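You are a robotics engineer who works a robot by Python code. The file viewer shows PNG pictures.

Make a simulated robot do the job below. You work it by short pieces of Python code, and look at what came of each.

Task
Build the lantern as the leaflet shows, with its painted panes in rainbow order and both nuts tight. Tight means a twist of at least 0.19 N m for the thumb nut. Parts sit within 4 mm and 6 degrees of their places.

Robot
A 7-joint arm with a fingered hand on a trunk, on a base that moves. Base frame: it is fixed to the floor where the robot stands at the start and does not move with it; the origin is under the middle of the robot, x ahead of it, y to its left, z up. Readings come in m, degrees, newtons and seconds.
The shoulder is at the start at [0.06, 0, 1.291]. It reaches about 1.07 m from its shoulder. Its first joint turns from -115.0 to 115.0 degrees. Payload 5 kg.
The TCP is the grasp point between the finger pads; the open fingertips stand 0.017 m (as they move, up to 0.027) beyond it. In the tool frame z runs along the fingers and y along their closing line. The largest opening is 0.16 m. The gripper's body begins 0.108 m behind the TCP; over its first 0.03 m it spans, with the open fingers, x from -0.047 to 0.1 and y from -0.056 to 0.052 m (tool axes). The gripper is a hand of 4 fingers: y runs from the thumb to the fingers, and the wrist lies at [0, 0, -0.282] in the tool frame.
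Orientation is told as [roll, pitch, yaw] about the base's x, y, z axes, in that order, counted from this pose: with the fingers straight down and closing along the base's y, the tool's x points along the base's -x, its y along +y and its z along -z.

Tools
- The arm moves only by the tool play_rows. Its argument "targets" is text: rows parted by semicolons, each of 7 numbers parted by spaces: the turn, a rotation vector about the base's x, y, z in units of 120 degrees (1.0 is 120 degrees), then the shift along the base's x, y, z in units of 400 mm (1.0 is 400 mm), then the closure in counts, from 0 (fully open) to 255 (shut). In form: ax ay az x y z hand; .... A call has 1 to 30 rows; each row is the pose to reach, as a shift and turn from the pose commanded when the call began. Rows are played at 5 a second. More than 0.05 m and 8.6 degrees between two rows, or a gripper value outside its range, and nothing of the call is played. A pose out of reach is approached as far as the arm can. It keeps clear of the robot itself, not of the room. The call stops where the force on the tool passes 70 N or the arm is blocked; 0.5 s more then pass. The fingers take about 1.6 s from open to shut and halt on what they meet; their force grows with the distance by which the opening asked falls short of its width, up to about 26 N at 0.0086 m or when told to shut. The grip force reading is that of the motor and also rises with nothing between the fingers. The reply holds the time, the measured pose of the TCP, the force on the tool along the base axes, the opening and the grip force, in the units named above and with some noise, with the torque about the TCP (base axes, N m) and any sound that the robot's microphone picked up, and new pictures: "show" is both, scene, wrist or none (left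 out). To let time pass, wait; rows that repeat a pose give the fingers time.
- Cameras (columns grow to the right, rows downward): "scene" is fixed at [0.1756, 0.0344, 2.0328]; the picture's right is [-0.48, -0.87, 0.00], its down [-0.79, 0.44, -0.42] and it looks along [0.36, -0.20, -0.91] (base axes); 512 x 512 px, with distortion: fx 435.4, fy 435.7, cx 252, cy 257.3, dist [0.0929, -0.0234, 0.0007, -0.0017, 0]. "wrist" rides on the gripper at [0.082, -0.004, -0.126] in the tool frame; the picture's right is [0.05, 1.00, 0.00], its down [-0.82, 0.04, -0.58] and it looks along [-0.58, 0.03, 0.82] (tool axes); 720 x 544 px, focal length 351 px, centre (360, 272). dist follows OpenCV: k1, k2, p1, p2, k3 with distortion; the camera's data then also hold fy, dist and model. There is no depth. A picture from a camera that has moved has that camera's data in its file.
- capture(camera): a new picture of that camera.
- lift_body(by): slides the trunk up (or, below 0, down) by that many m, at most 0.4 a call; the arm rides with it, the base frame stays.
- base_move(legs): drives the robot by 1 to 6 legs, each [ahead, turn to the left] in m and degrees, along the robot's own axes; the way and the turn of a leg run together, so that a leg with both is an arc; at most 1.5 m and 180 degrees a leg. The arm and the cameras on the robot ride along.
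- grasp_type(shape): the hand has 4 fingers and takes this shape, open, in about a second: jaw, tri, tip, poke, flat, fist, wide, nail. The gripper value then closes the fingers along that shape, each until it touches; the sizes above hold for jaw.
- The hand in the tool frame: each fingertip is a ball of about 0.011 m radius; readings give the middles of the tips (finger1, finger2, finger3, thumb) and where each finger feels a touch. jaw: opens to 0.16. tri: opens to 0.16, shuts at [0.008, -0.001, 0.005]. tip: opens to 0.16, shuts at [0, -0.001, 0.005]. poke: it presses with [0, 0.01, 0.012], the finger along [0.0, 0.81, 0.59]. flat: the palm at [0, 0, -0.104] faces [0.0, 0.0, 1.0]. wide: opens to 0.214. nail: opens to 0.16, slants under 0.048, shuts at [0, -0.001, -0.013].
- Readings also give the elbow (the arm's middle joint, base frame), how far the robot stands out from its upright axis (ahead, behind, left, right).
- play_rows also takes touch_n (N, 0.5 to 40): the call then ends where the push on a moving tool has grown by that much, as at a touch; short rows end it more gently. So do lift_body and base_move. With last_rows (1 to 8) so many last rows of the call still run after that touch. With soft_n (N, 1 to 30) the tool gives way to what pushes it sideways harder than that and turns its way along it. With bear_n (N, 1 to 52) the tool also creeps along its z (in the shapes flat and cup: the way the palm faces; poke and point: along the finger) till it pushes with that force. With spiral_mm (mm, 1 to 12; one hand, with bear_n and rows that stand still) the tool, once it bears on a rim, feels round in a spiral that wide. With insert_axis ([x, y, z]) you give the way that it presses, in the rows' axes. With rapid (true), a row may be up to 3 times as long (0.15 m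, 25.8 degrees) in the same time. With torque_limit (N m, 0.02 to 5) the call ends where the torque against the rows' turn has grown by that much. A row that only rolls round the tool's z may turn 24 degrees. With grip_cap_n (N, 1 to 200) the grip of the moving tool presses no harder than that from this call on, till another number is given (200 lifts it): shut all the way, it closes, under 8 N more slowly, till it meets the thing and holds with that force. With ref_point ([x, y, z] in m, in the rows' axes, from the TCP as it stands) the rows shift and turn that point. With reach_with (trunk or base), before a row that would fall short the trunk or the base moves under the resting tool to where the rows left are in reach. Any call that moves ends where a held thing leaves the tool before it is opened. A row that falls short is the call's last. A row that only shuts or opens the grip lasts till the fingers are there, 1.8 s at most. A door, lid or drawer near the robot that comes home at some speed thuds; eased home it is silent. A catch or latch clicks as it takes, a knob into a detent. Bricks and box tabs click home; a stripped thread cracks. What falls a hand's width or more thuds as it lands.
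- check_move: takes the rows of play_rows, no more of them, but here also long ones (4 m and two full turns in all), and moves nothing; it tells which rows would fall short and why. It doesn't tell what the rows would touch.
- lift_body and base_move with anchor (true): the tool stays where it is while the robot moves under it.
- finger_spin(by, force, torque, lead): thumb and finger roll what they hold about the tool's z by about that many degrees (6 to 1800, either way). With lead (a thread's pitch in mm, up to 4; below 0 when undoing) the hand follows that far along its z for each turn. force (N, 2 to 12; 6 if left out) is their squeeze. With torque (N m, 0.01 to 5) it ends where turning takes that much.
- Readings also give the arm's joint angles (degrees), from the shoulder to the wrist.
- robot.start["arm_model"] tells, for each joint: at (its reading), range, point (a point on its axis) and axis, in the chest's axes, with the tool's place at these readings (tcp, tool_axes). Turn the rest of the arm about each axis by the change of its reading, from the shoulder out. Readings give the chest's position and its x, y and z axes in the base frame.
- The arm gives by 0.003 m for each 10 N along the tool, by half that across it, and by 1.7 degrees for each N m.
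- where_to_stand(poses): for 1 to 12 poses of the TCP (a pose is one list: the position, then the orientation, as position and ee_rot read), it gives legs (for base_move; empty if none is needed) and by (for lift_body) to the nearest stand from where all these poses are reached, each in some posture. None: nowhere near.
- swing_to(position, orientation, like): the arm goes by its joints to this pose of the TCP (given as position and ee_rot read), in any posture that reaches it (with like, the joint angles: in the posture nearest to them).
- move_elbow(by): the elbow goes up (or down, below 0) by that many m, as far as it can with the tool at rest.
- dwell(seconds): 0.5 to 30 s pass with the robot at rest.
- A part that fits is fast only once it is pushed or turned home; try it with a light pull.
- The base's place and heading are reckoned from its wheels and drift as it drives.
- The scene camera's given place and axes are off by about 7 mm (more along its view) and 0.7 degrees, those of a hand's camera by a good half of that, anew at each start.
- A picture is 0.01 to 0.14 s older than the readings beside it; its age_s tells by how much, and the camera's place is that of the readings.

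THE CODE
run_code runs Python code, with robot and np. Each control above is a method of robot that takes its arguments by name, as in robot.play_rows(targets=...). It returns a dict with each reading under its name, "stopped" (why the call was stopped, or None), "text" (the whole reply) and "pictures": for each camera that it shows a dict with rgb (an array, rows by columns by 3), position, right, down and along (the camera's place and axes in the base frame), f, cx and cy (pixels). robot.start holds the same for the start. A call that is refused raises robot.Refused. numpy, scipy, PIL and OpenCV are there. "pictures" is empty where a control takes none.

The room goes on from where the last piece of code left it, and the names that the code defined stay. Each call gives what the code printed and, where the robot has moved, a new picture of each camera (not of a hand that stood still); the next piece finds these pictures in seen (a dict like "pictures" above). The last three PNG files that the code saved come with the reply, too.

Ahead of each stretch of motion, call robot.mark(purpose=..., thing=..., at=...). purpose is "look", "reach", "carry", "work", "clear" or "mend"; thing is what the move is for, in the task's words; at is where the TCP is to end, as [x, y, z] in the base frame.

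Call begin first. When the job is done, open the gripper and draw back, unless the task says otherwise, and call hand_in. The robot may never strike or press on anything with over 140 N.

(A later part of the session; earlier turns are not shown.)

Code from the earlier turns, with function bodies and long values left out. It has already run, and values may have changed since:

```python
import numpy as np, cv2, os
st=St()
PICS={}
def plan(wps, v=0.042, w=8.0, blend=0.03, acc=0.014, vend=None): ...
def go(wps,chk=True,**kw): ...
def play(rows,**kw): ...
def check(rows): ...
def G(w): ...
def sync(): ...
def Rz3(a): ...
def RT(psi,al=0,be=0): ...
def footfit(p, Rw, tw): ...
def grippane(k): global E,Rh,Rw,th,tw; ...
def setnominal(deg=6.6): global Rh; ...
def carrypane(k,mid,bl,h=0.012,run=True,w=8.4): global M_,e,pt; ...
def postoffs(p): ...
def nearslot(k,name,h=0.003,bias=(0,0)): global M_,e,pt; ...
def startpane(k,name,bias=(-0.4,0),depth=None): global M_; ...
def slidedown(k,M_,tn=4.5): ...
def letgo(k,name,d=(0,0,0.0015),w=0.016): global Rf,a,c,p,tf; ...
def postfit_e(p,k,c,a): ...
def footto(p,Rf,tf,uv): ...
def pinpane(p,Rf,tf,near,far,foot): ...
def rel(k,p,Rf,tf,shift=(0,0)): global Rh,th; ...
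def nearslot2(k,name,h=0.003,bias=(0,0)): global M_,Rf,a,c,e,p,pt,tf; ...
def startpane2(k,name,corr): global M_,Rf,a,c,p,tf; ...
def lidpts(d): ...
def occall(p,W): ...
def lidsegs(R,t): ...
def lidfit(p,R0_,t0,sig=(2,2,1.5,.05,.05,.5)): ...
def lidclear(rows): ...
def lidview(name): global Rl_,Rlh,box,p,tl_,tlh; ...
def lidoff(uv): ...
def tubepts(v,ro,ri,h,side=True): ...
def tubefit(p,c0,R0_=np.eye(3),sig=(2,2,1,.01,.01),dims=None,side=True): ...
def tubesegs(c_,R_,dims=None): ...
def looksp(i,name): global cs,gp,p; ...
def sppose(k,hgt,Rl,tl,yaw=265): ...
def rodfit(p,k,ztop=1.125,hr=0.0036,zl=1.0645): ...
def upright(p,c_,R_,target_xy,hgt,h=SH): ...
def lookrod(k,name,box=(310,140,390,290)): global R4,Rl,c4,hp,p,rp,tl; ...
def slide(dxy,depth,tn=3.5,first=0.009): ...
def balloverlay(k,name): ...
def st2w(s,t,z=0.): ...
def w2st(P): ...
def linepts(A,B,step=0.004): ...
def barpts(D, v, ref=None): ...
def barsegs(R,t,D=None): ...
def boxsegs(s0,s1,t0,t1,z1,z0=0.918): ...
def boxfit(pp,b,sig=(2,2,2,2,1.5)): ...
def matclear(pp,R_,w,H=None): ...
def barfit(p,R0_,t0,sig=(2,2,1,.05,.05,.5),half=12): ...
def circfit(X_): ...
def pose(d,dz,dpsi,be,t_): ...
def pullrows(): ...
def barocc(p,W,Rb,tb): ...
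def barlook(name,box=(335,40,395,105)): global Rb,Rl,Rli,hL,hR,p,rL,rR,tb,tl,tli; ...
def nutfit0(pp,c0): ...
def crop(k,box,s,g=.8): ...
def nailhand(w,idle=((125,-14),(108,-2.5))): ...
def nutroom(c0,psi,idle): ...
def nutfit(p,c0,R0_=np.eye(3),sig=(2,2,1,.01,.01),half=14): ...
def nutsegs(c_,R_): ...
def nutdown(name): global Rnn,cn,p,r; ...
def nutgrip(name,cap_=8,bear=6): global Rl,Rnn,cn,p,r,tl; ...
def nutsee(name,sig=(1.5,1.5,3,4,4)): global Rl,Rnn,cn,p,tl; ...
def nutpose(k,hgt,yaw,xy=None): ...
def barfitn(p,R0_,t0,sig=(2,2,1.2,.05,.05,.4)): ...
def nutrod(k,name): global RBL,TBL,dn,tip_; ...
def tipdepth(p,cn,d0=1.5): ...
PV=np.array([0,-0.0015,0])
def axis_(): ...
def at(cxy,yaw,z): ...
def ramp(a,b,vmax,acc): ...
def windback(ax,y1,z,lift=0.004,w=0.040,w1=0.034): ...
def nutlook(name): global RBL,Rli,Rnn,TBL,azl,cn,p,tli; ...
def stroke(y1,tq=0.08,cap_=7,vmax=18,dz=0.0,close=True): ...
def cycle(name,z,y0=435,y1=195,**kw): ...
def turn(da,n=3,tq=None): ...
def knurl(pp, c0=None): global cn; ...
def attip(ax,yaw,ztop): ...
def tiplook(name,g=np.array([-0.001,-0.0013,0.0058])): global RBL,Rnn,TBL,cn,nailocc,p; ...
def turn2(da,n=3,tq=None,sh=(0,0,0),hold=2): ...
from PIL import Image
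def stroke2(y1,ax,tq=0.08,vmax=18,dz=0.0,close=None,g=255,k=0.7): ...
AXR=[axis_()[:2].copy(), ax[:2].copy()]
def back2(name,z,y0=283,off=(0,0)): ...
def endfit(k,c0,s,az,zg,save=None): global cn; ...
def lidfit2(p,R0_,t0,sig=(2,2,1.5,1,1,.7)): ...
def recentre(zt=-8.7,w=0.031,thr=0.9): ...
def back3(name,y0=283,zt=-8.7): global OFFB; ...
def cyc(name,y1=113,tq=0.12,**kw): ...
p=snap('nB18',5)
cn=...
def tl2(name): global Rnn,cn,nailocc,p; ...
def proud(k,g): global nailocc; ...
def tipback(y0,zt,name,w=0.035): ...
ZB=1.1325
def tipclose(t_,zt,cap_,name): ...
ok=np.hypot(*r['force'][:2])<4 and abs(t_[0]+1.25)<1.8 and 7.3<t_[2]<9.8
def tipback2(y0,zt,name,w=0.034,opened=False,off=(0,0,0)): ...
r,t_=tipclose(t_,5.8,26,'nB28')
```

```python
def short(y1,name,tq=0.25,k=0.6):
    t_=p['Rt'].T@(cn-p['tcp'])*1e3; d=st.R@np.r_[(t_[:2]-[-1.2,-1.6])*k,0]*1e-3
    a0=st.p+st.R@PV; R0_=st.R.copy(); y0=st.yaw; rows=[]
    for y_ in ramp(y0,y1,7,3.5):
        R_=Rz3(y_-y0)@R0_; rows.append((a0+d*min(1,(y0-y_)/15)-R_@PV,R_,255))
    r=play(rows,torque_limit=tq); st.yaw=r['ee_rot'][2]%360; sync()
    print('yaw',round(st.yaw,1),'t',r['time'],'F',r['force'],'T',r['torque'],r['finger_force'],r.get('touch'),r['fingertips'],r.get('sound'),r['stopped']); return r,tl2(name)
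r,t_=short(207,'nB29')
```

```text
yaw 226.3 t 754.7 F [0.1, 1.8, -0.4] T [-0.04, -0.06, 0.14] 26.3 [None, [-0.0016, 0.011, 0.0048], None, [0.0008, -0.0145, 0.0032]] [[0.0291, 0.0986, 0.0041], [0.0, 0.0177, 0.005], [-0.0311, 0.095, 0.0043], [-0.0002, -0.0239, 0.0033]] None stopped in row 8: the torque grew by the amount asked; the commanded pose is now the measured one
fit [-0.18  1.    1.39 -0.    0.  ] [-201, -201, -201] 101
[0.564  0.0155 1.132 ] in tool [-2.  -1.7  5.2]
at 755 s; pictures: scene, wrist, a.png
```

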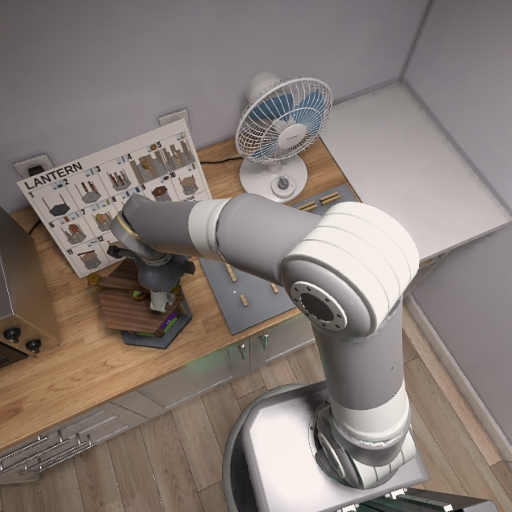

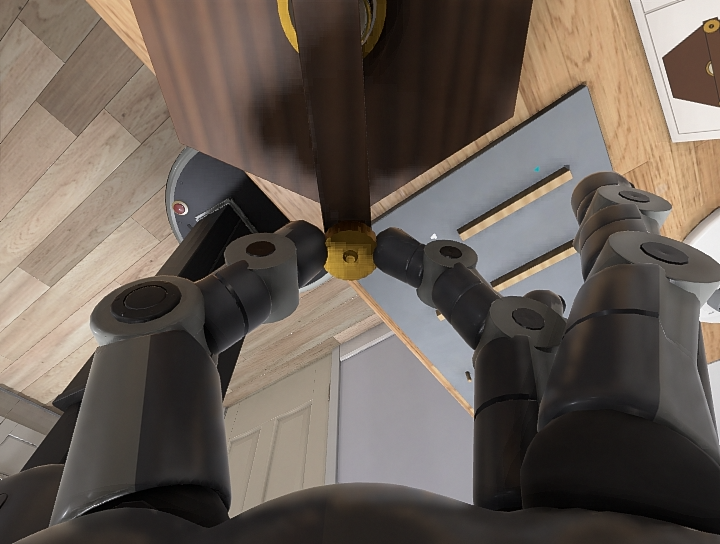

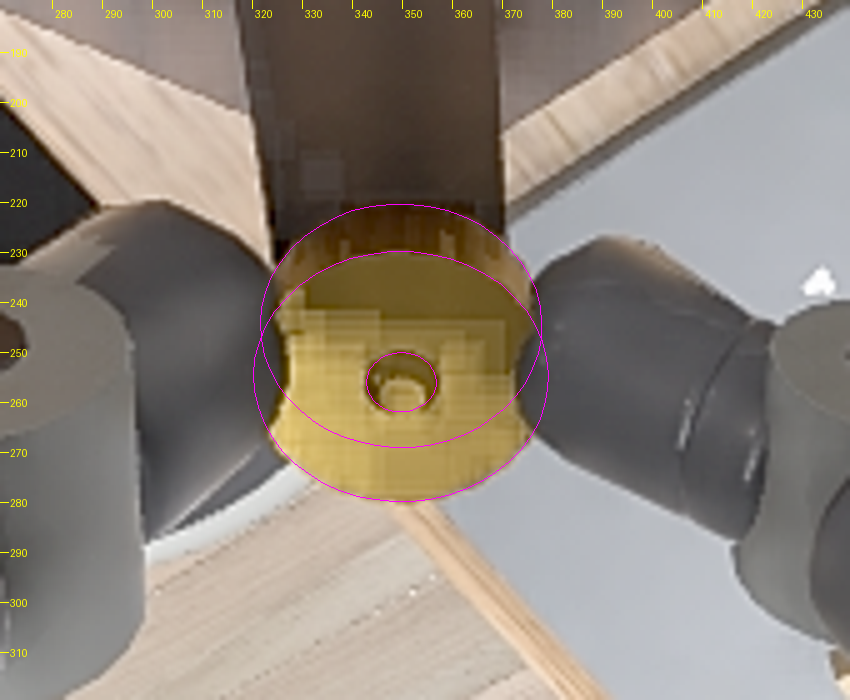

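```python
r=turn2(9,3,0.3,sh=(-0.4,0,0),hold=0); t_=tl2('nB30')
```

```text
yaw 217.4 t 755.7 F [3.7, 7.4, 0.5] None T [0.0, -0.07, 0.19] 26.1 [None, [-0.0028, 0.0109, 0.0056], None, [-0.0018, -0.0157, 0.0034]] [[0.03, 0.0961, 0.0035], [0.0, 0.0177, 0.005], [-0.0311, 0.095, 0.0043], [-0.0002, -0.0239, 0.0033]] None None
fit [ 0.83  0.23  0.97 -0.    0.  ] [-227, -227, -227] 101
[0.5648 0.0157 1.133 ] in tool [-3.2 -1.6  4.2]
at 756 s; pictures: scene, wrist, a.png
```

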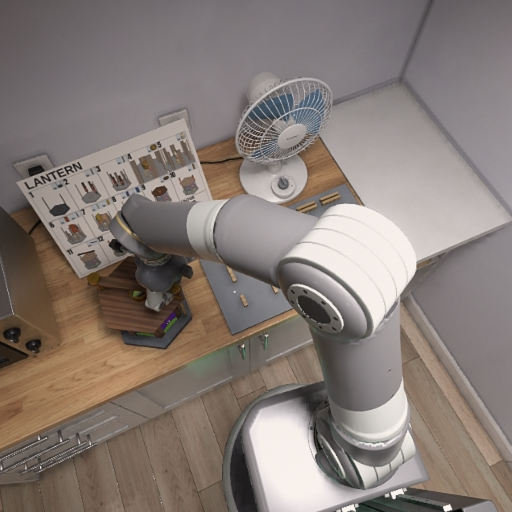

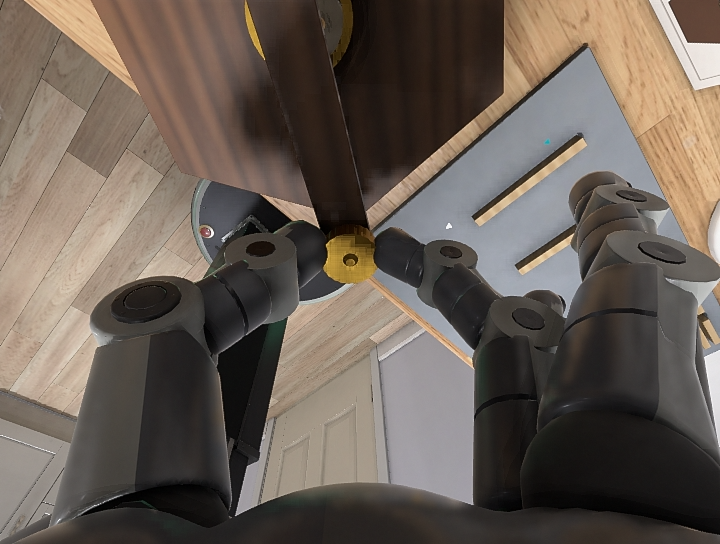

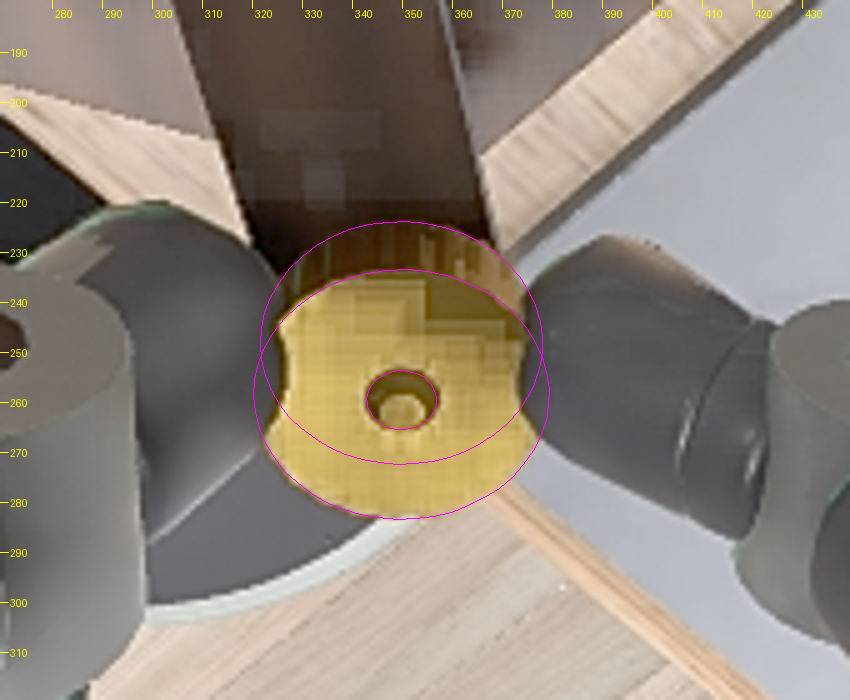

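```python
t_=tipback2(258,5.8,'nB31')
```

```text
back 759.5 [0.8, -0.6, -1.3] [-0.01, -0.03, -0.01] None None
fit [ 1.75  0.3  -1.74  0.    0.  ] [-270, -270, -270] 133
[0.5665 0.016  1.1313] in tool [ 1.2 -0.2  6.3]
at 760 s; pictures: scene, wrist, a.png
```

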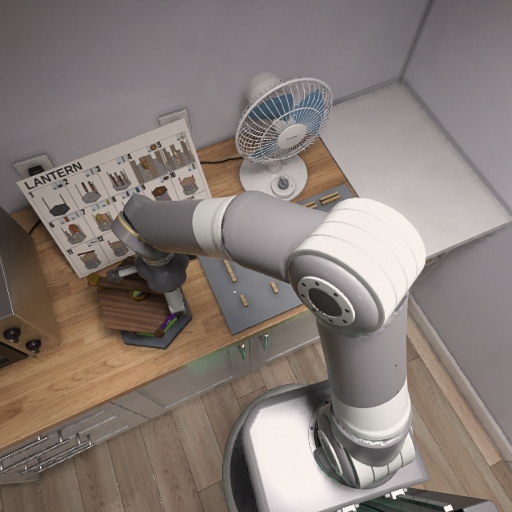

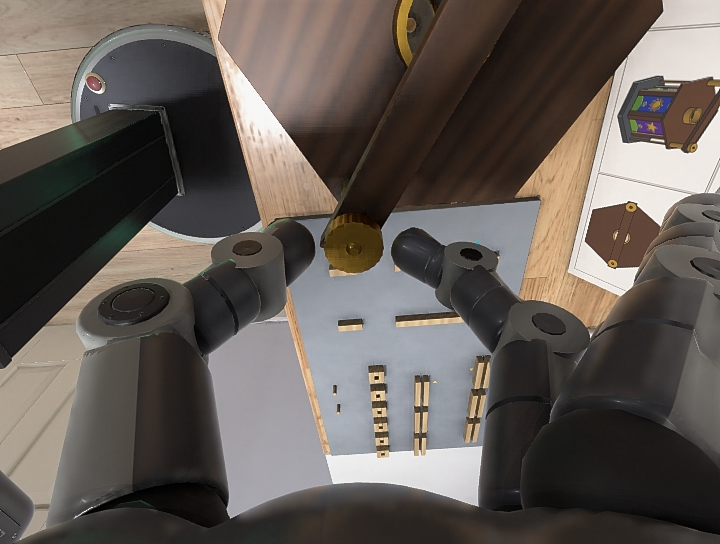

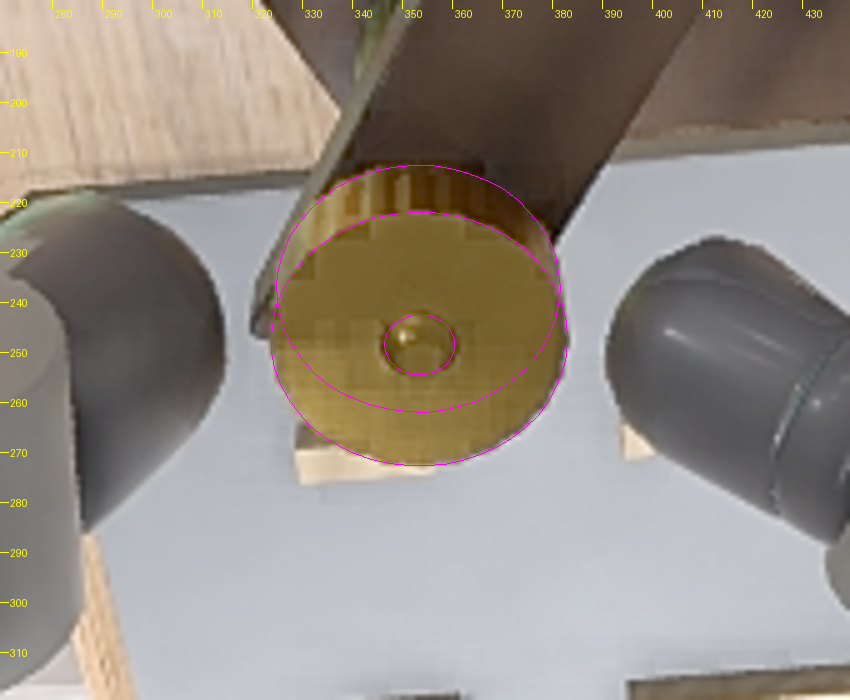

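```python
tgt=st.p+st.R@np.array([1.4,0.7,0.3])*1e-3
r=play([(tgt,st.R.copy(),G(0.030))]); sync(); print(r['time'],r['force'],r.get('touch')); t_=tl2('nB32')
```

```text
760.2 [-0.2, 0.4, -0.3] None
fit [-1.03 -2.55  0.53  0.    0.  ] [-228, -228, -228] 126
[0.5655 0.0134 1.1318] in tool [-0.5 -1.   6.8]
at 760 s; pictures: scene, wrist, a.png
```

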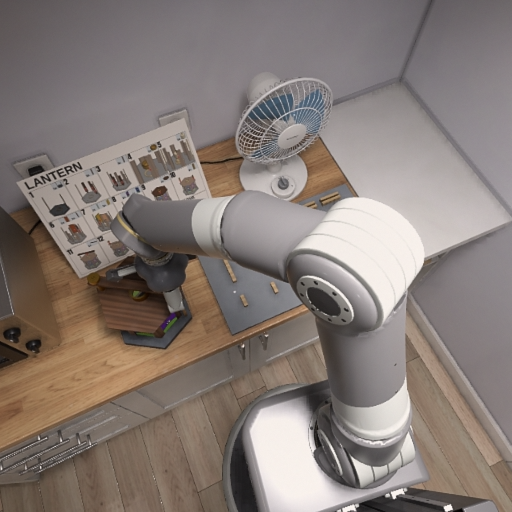

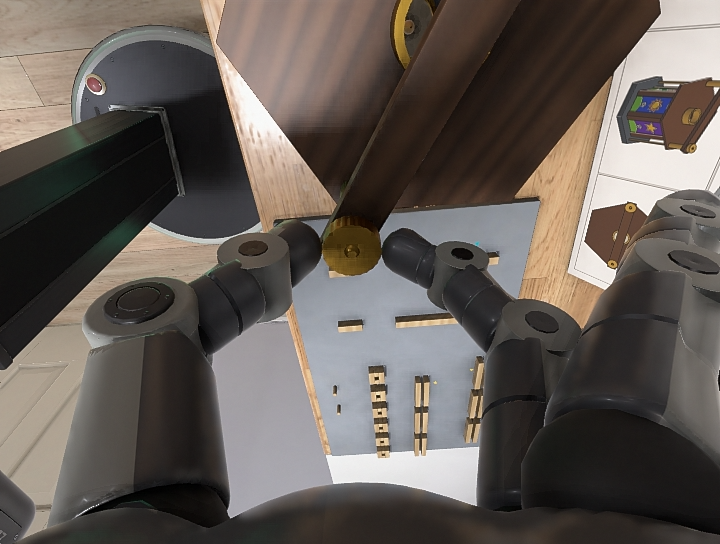

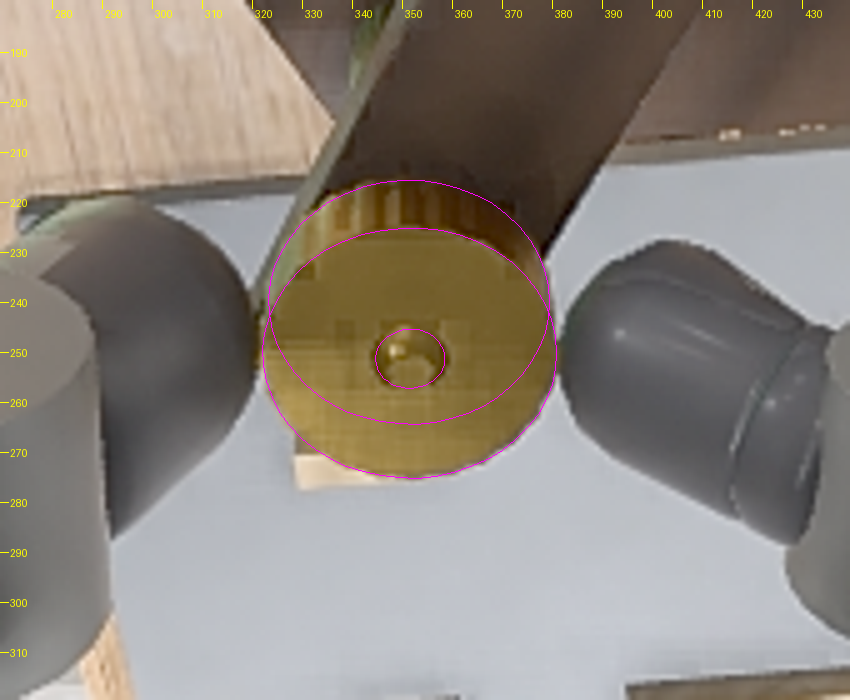

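```python
tgt=st.p+st.R@np.array([0.1,0.1,0.7])*1e-3
r=play([(tgt,st.R.copy(),255)]*2,grip_cap_n=26); sync(); print(r['time'],r['force'],r['torque'],r['finger_force'],r.get('touch')); t_=tl2('nB33')
r=turn2(20,4,0.36,sh=(np.clip(t_[0]+1.0,-1,1)*.5,0,0),hold=0); t_=tl2('nB34')
```

```text
761.7 [1.9, -0.7, 3.3] [0.01, 0.08, -0.04] 26.2 [None, [0.001, 0.0118, 0.0046], None, [-0.0003, -0.0111, 0.003]]
fit [-1.17  1.76 -0.95  0.   -0.  ] [-158, -158, -158] 87
[0.5643 0.0152 1.1308] in tool [-0.6 -0.7  7.6]
yaw 237.9 t 762.9 F [1.1, 0.8, 9.1] None T [0.03, 0.02, 0.18] 26.0 [None, [0.0, 0.0119, 0.0044], None, [0.0008, -0.0122, 0.0026]] [[0.0301, 0.0943, 0.0052], [-0.0004, 0.0163, 0.005], [-0.0309, 0.0961, 0.0044], [0.0002, -0.0176, 0.0019]] None None
fit [ 0.61 -0.85  0.79 -0.    0.  ] [-173, -173, -173] 89
[0.5649 0.0144 1.1316] in tool [-0.5 -0.4  6.9]
at 763 s; pictures: scene, wrist, a.png
```

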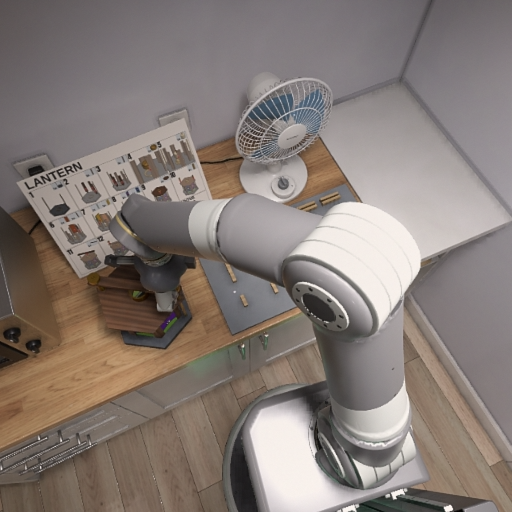

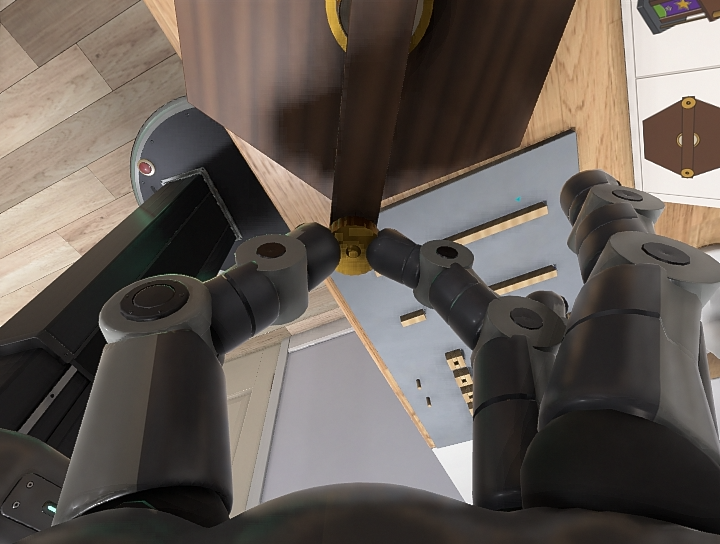

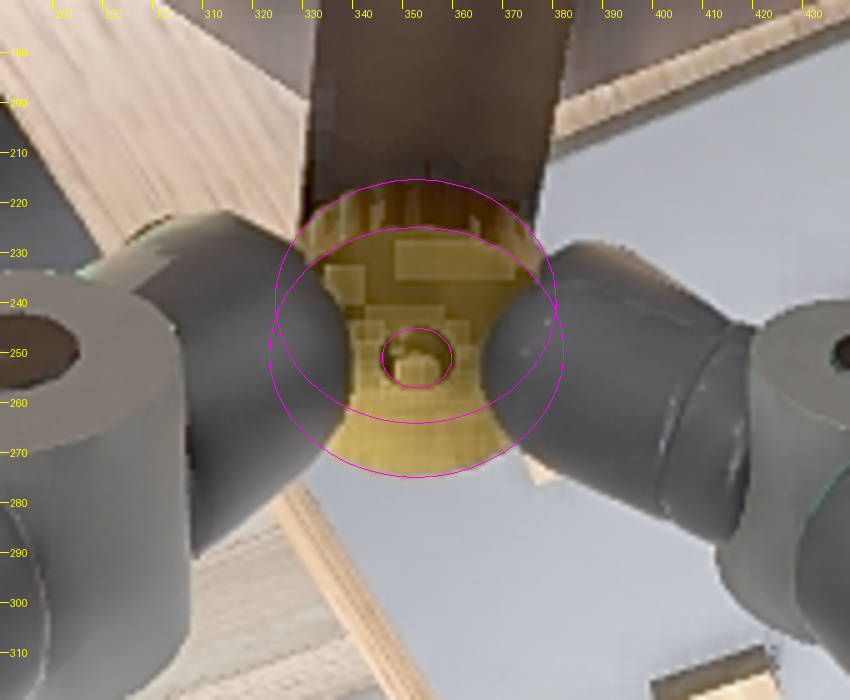

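```python
r=turn2(12,3,0.25,sh=(0.2,0.2,1.0),hold=0); t_=tl2('nB35')
```

```text
yaw 226.3 t 763.8 F [-3.6, 1.1, 8.2] None T [-0.01, 0.03, 0.33] 25.5 [None, [-0.001, 0.0119, 0.0038], None, [0.0011, -0.0131, 0.0022]] [[0.0297, 0.0938, 0.0043], [-0.0004, 0.0163, 0.005], [-0.0307, 0.0958, 0.0042], [-0.0001, -0.0193, 0.0018]] None None
fit [ 0.65  0.98  0.19 -0.   -0.  ] [-187, -187, -187] 89
[0.5656 0.0153 1.1318] in tool [-0.9 -0.8  6.5]
at 764 s; pictures: scene, wrist, a.png
```

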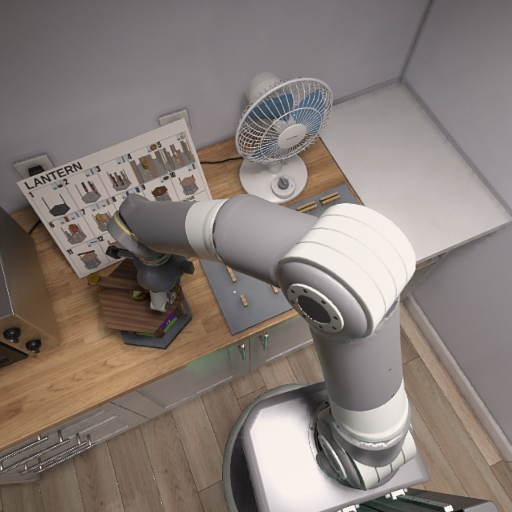

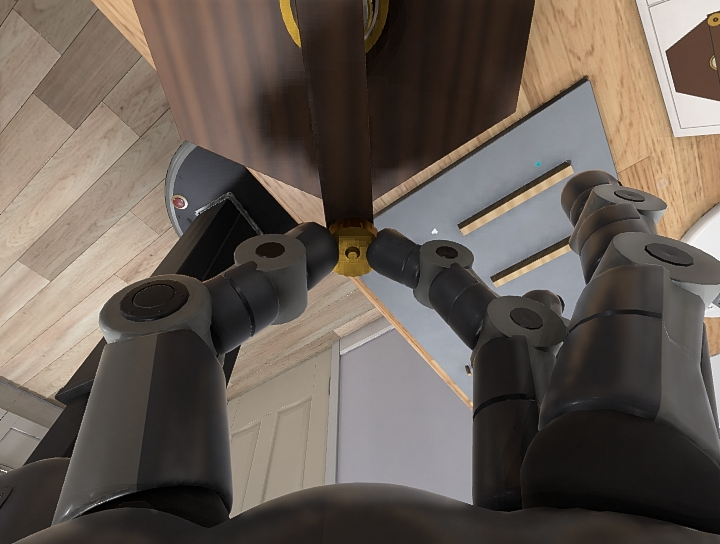

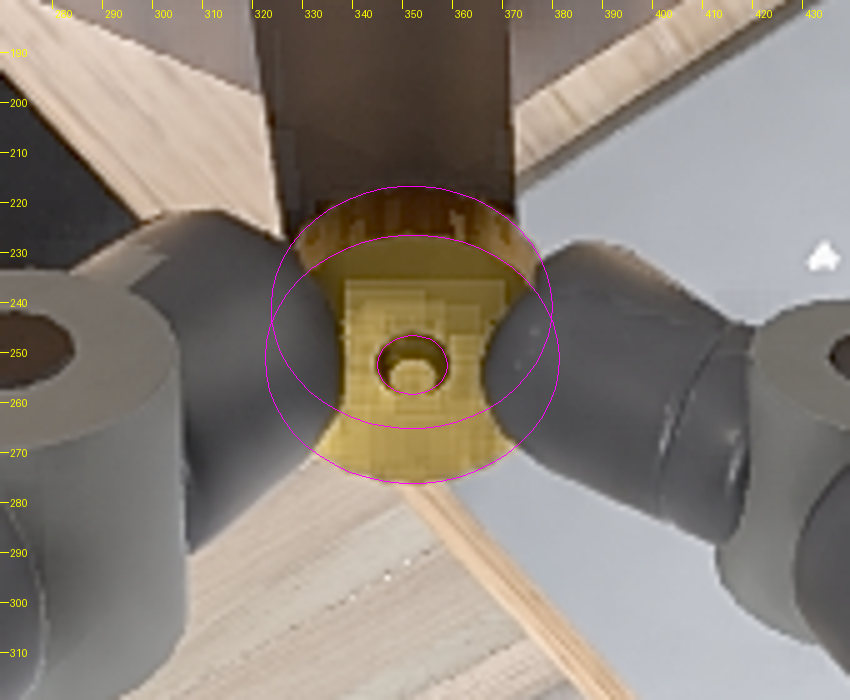

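```python
print(r['text'])
robot.mark(purpose='clear',thing='thumb nut',at=[0.47,-0.14,1.25])
r=play([(st.p+[0,0,0.002],st.R.copy(),G(0.038))]); sync(); print(r['time'],r['force'],r['torque'],r.get('touch'),r.get('sound'))
t_=tl2('nB36'); proud('nB36',t_)
R_,t2=lidfit2(PICS['nB36'],Rz3(53.3),np.array([0.619,0.0865,1.0645]),sig=(2,2,1.2,.4,.7,.8)); print(t2.round(4),'R end up deg',round(np.degrees(-R_[2,0]),2),'side',round(np.degrees(R_[2,1]),2),'az',round(np.degrees(np.arctan2(R_[1,0],R_[0,0])),1))
```

```text
time: 763.8
position: [0.5655, 0.0158, 1.1381]
ee_rot: [1.1, -0.4, -133.7]
force: [-3.6, 1.1, 8.2]
torque: [-0.01, 0.03, 0.33]
grip_width: 0.0203
finger_force: 25.5
shape: tip
fingertips: [[0.0297, 0.0938, 0.0043], [-0.0004, 0.0163, 0.005], [-0.0307, 0.0958, 0.0042], [-0.0001, -0.0193, 0.0018]]
touch: [-, [-0.001, 0.0119, 0.0038], -, [0.0011, -0.0131, 0.0022]]
joint angles: [-14.1, 17.0, 21.9, 116.4, -24.9, 56.1, 57.3]
elbow: [0.2782, -0.1224, 1.65]
joints allow a turn about the tool's z of: [120.0, -250.0]
trunk travel left (down, up): [-0.903, 0.087]
robot x, y, heading: [0.074, -0.1222, -13.4]
stands out: [0.561, 0.302, 0.352, 0.345]
chest position: [0.0711, -0.1235, 1.2943]
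chest axes: [[0.973, -0.2307, 0.0005], [0.2307, 0.973, 0.0], [-0.0005, 0.0002, 1.0]]
764.5 [0.3, 0.3, -0.4] [-0.03, 0.0, 0.04] [None, [-0.0012, 0.0127, 0.0047], None, [0.0016, -0.0132, 0.0025]] None
fit [-2.04 -0.46 -0.37 -0.   -0.  ] [-219, -219, -218] 105
[0.5636 0.0149 1.1314] in tool [-1.3 -0.7  5.9]
fit [0.06 0.08 0.14 0.   0.  ] [-212, -212, -212] 102
nB36 near bore edge -6.35 flat edge -1.1 gap px 5.25 gap mm-equivalent 4.27
fit [ 0.08  1.33  0.11  0.02 -0.23  0.06] [-206, -206, -206] 131
[0.618  0.0874 1.0646] R end up deg -0.23 side 0.02 az 53.4
at 765 s; pictures: scene, wrist, a.png
```

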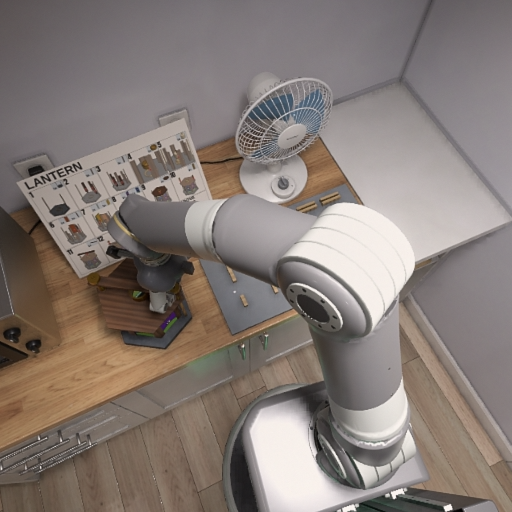

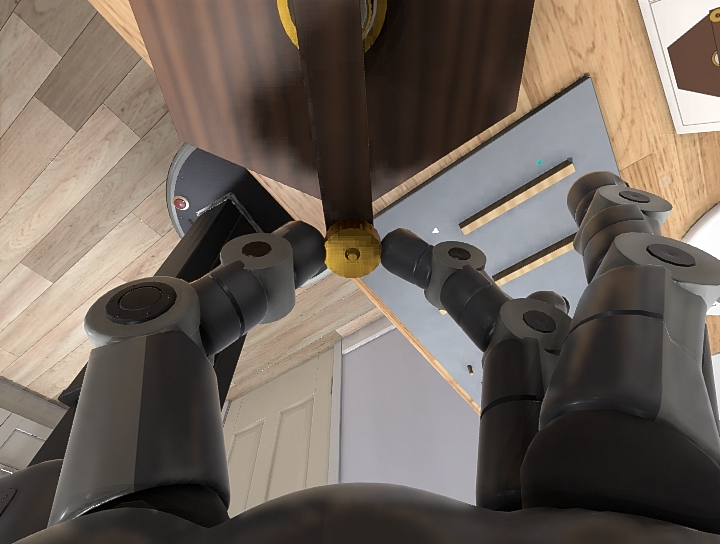

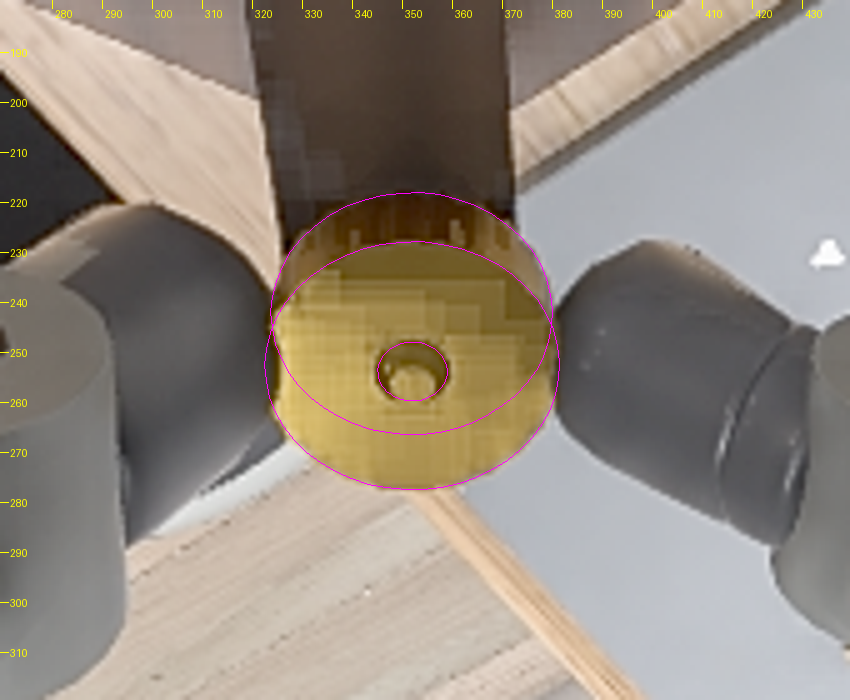

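```python
p0=st.p.copy()
wps=[(p0+[0,0,0.004],None,G(0.046)),(p0+[0,0,0.045],None,G(0.08)),(np.array([0.48,-0.14,1.25]),215,0)]
rows,yaw=plan(wps,v=0.042,w=8,blend=[0.002,0.025],acc=0.014)
for p_,R2,g in rows: print(p_.round(3),round(g))
print(check(rows))
r=go(wps,v=0.042,w=8,blend=[0.002,0.025],acc=0.014); sync(); print(r['text'])
s=robot.capture(camera='scene')['pictures']['scene']
Image.fromarray(np.asarray(s['rgb']).astype(np.uint8)[230:370,70:210]).resize((980,980),Image.LANCZOS).save('a.png')
```

```text
[0.565 0.015 1.14 ] 186
[0.565 0.015 1.153] 167
[0.564 0.013 1.174] 137
[ 0.551 -0.01   1.194] 106
[ 0.532 -0.044  1.208] 78
[ 0.514 -0.079  1.223] 50
[ 0.496 -0.11   1.237] 24
[ 0.485 -0.131  1.246] 7
[ 0.48 -0.14  1.25] 0
every row is in reach
fingertips at the last pose, as now bent (base frame): [[0.562, -0.206, 1.248], [0.494, -0.16, 1.245], [0.513, -0.24, 1.247], [0.466, -0.119, 1.247]]
time: 767.0
position: [0.4792, -0.1413, 1.2521]
ee_rot: [-0.4, 0.4, -145.5]
force: [0.6, 0.2, 0.6]
torque: [0.01, 0.04, 0.0]
grip_width: 0.143
finger_force: 0.0
shape: tip
fingertips: [[0.0301, 0.1237, -0.0153], [0.0002, 0.0852, 0.0068], [-0.0297, 0.1252, -0.0145], [0.0002, -0.0868, 0.0041]]
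joint angles: [-0.3, -8.7, 11.0, 126.5, -17.8, 73.0, 31.9]
elbow: [0.1152, -0.126, 1.6824]
joints allow a turn about the tool's z of: [140.0, -210.0]
trunk travel left (down, up): [-0.903, 0.087]
robot x, y, heading: [0.074, -0.1222, -13.4]
stands out: [0.53, 0.302, 0.345, 0.345]
chest position: [0.0732, -0.1225, 1.2943]
chest axes: [[0.973, -0.2307, -0.0002], [0.2307, 0.973, -0.0001], [0.0002, 0.0001, 1.0]]
at 767 s; pictures: scene, wrist, a.png
```

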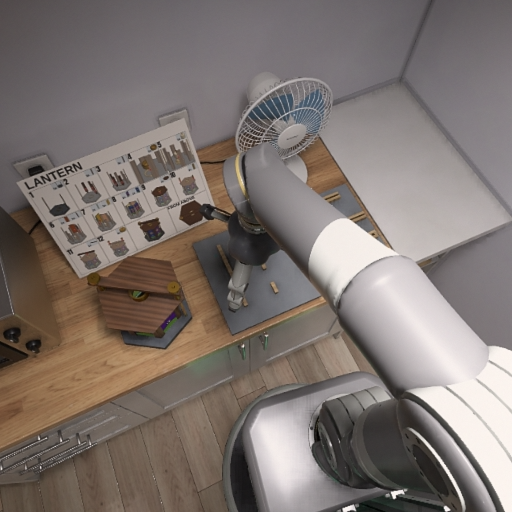

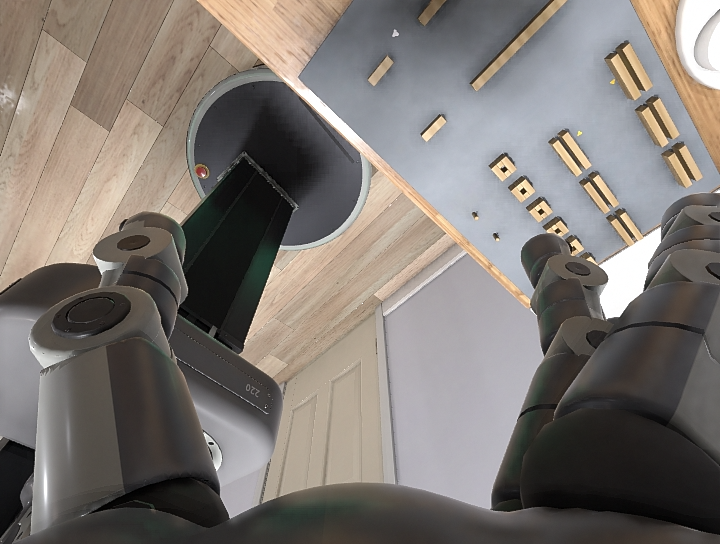

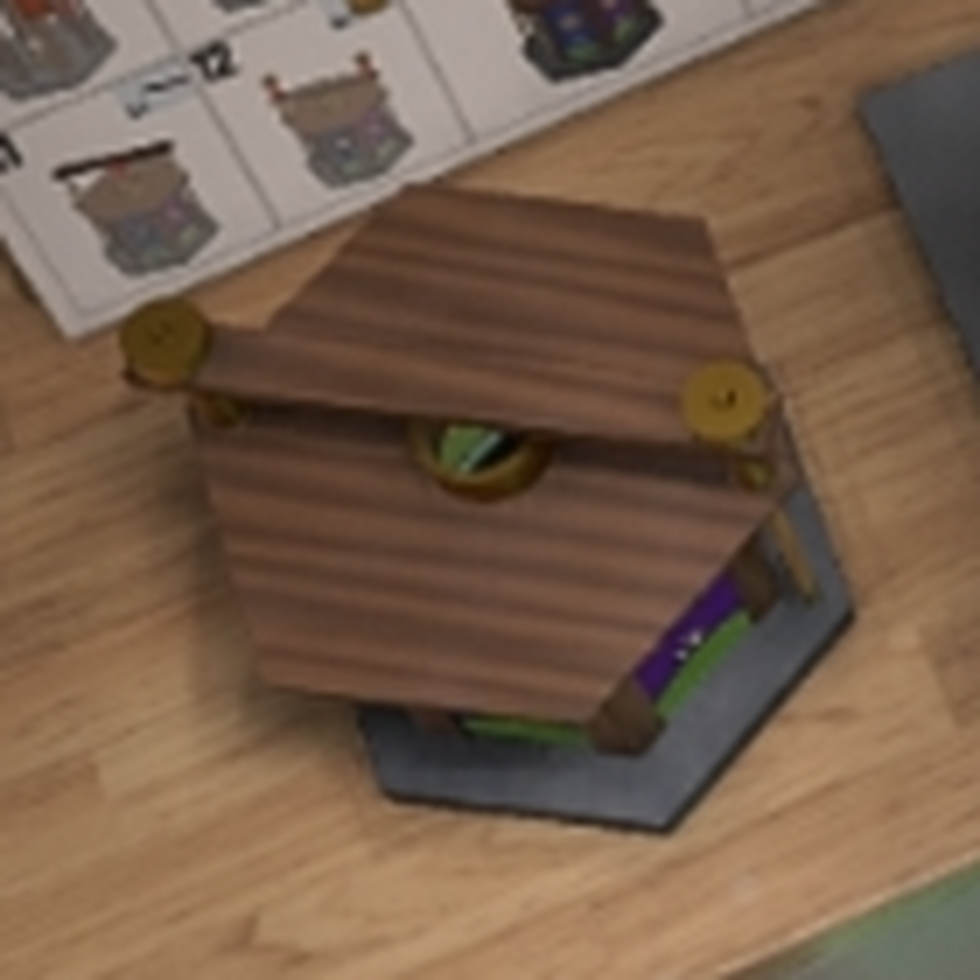

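```python
s0=np.asarray(robot.start['pictures']['scene']['rgb']).astype(np.uint8); s1=np.asarray(robot.capture(camera='scene')['pictures']['scene']['rgb']).astype(np.uint8)
Image.fromarray(np.hstack([s0[60:400,0:420],s1[60:400,0:420]])).resize((1680,680),Image.LANCZOS).save('a.png')
```

```text
at 767 s; pictures: a.png
```

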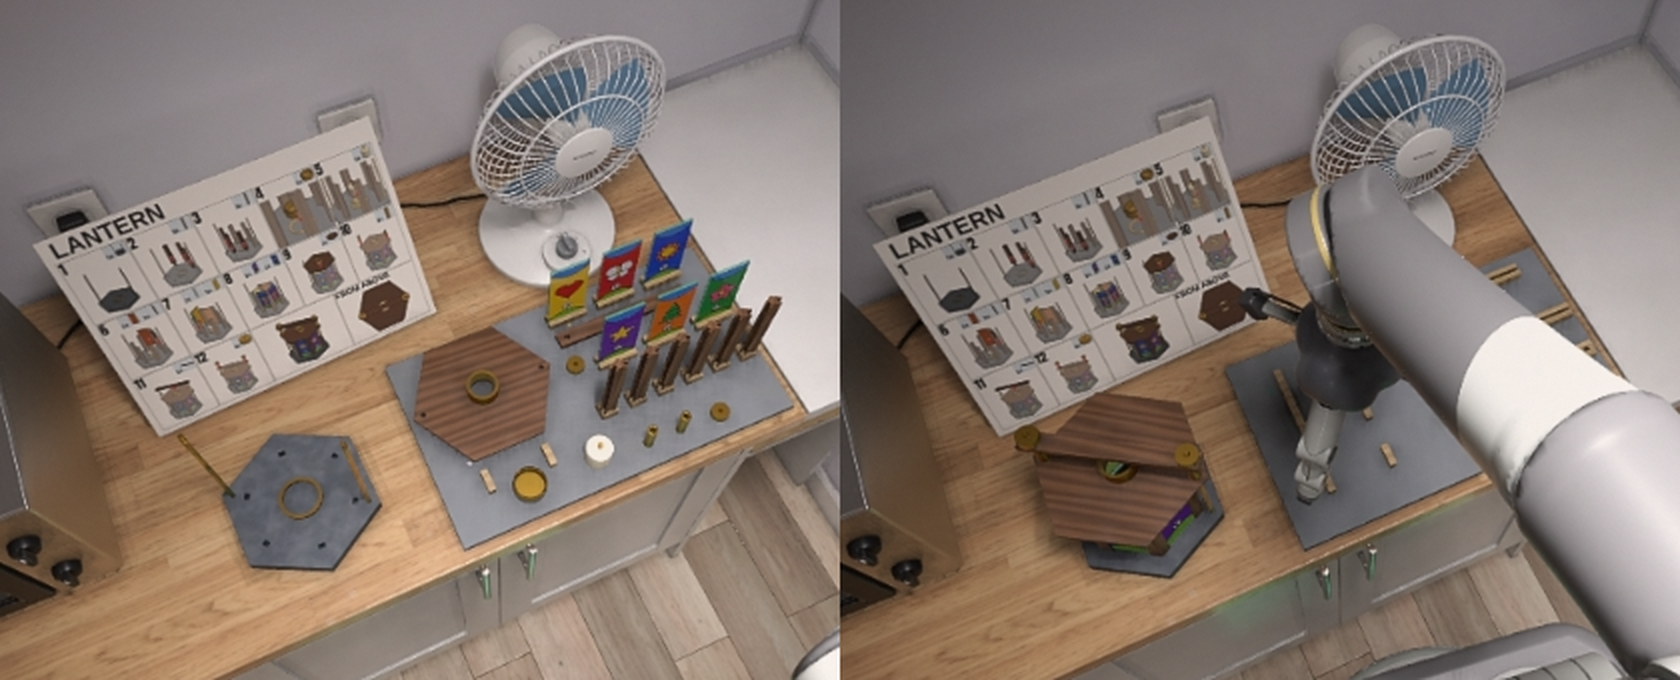

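Request:
hand_in()

```text
Handed in.
```

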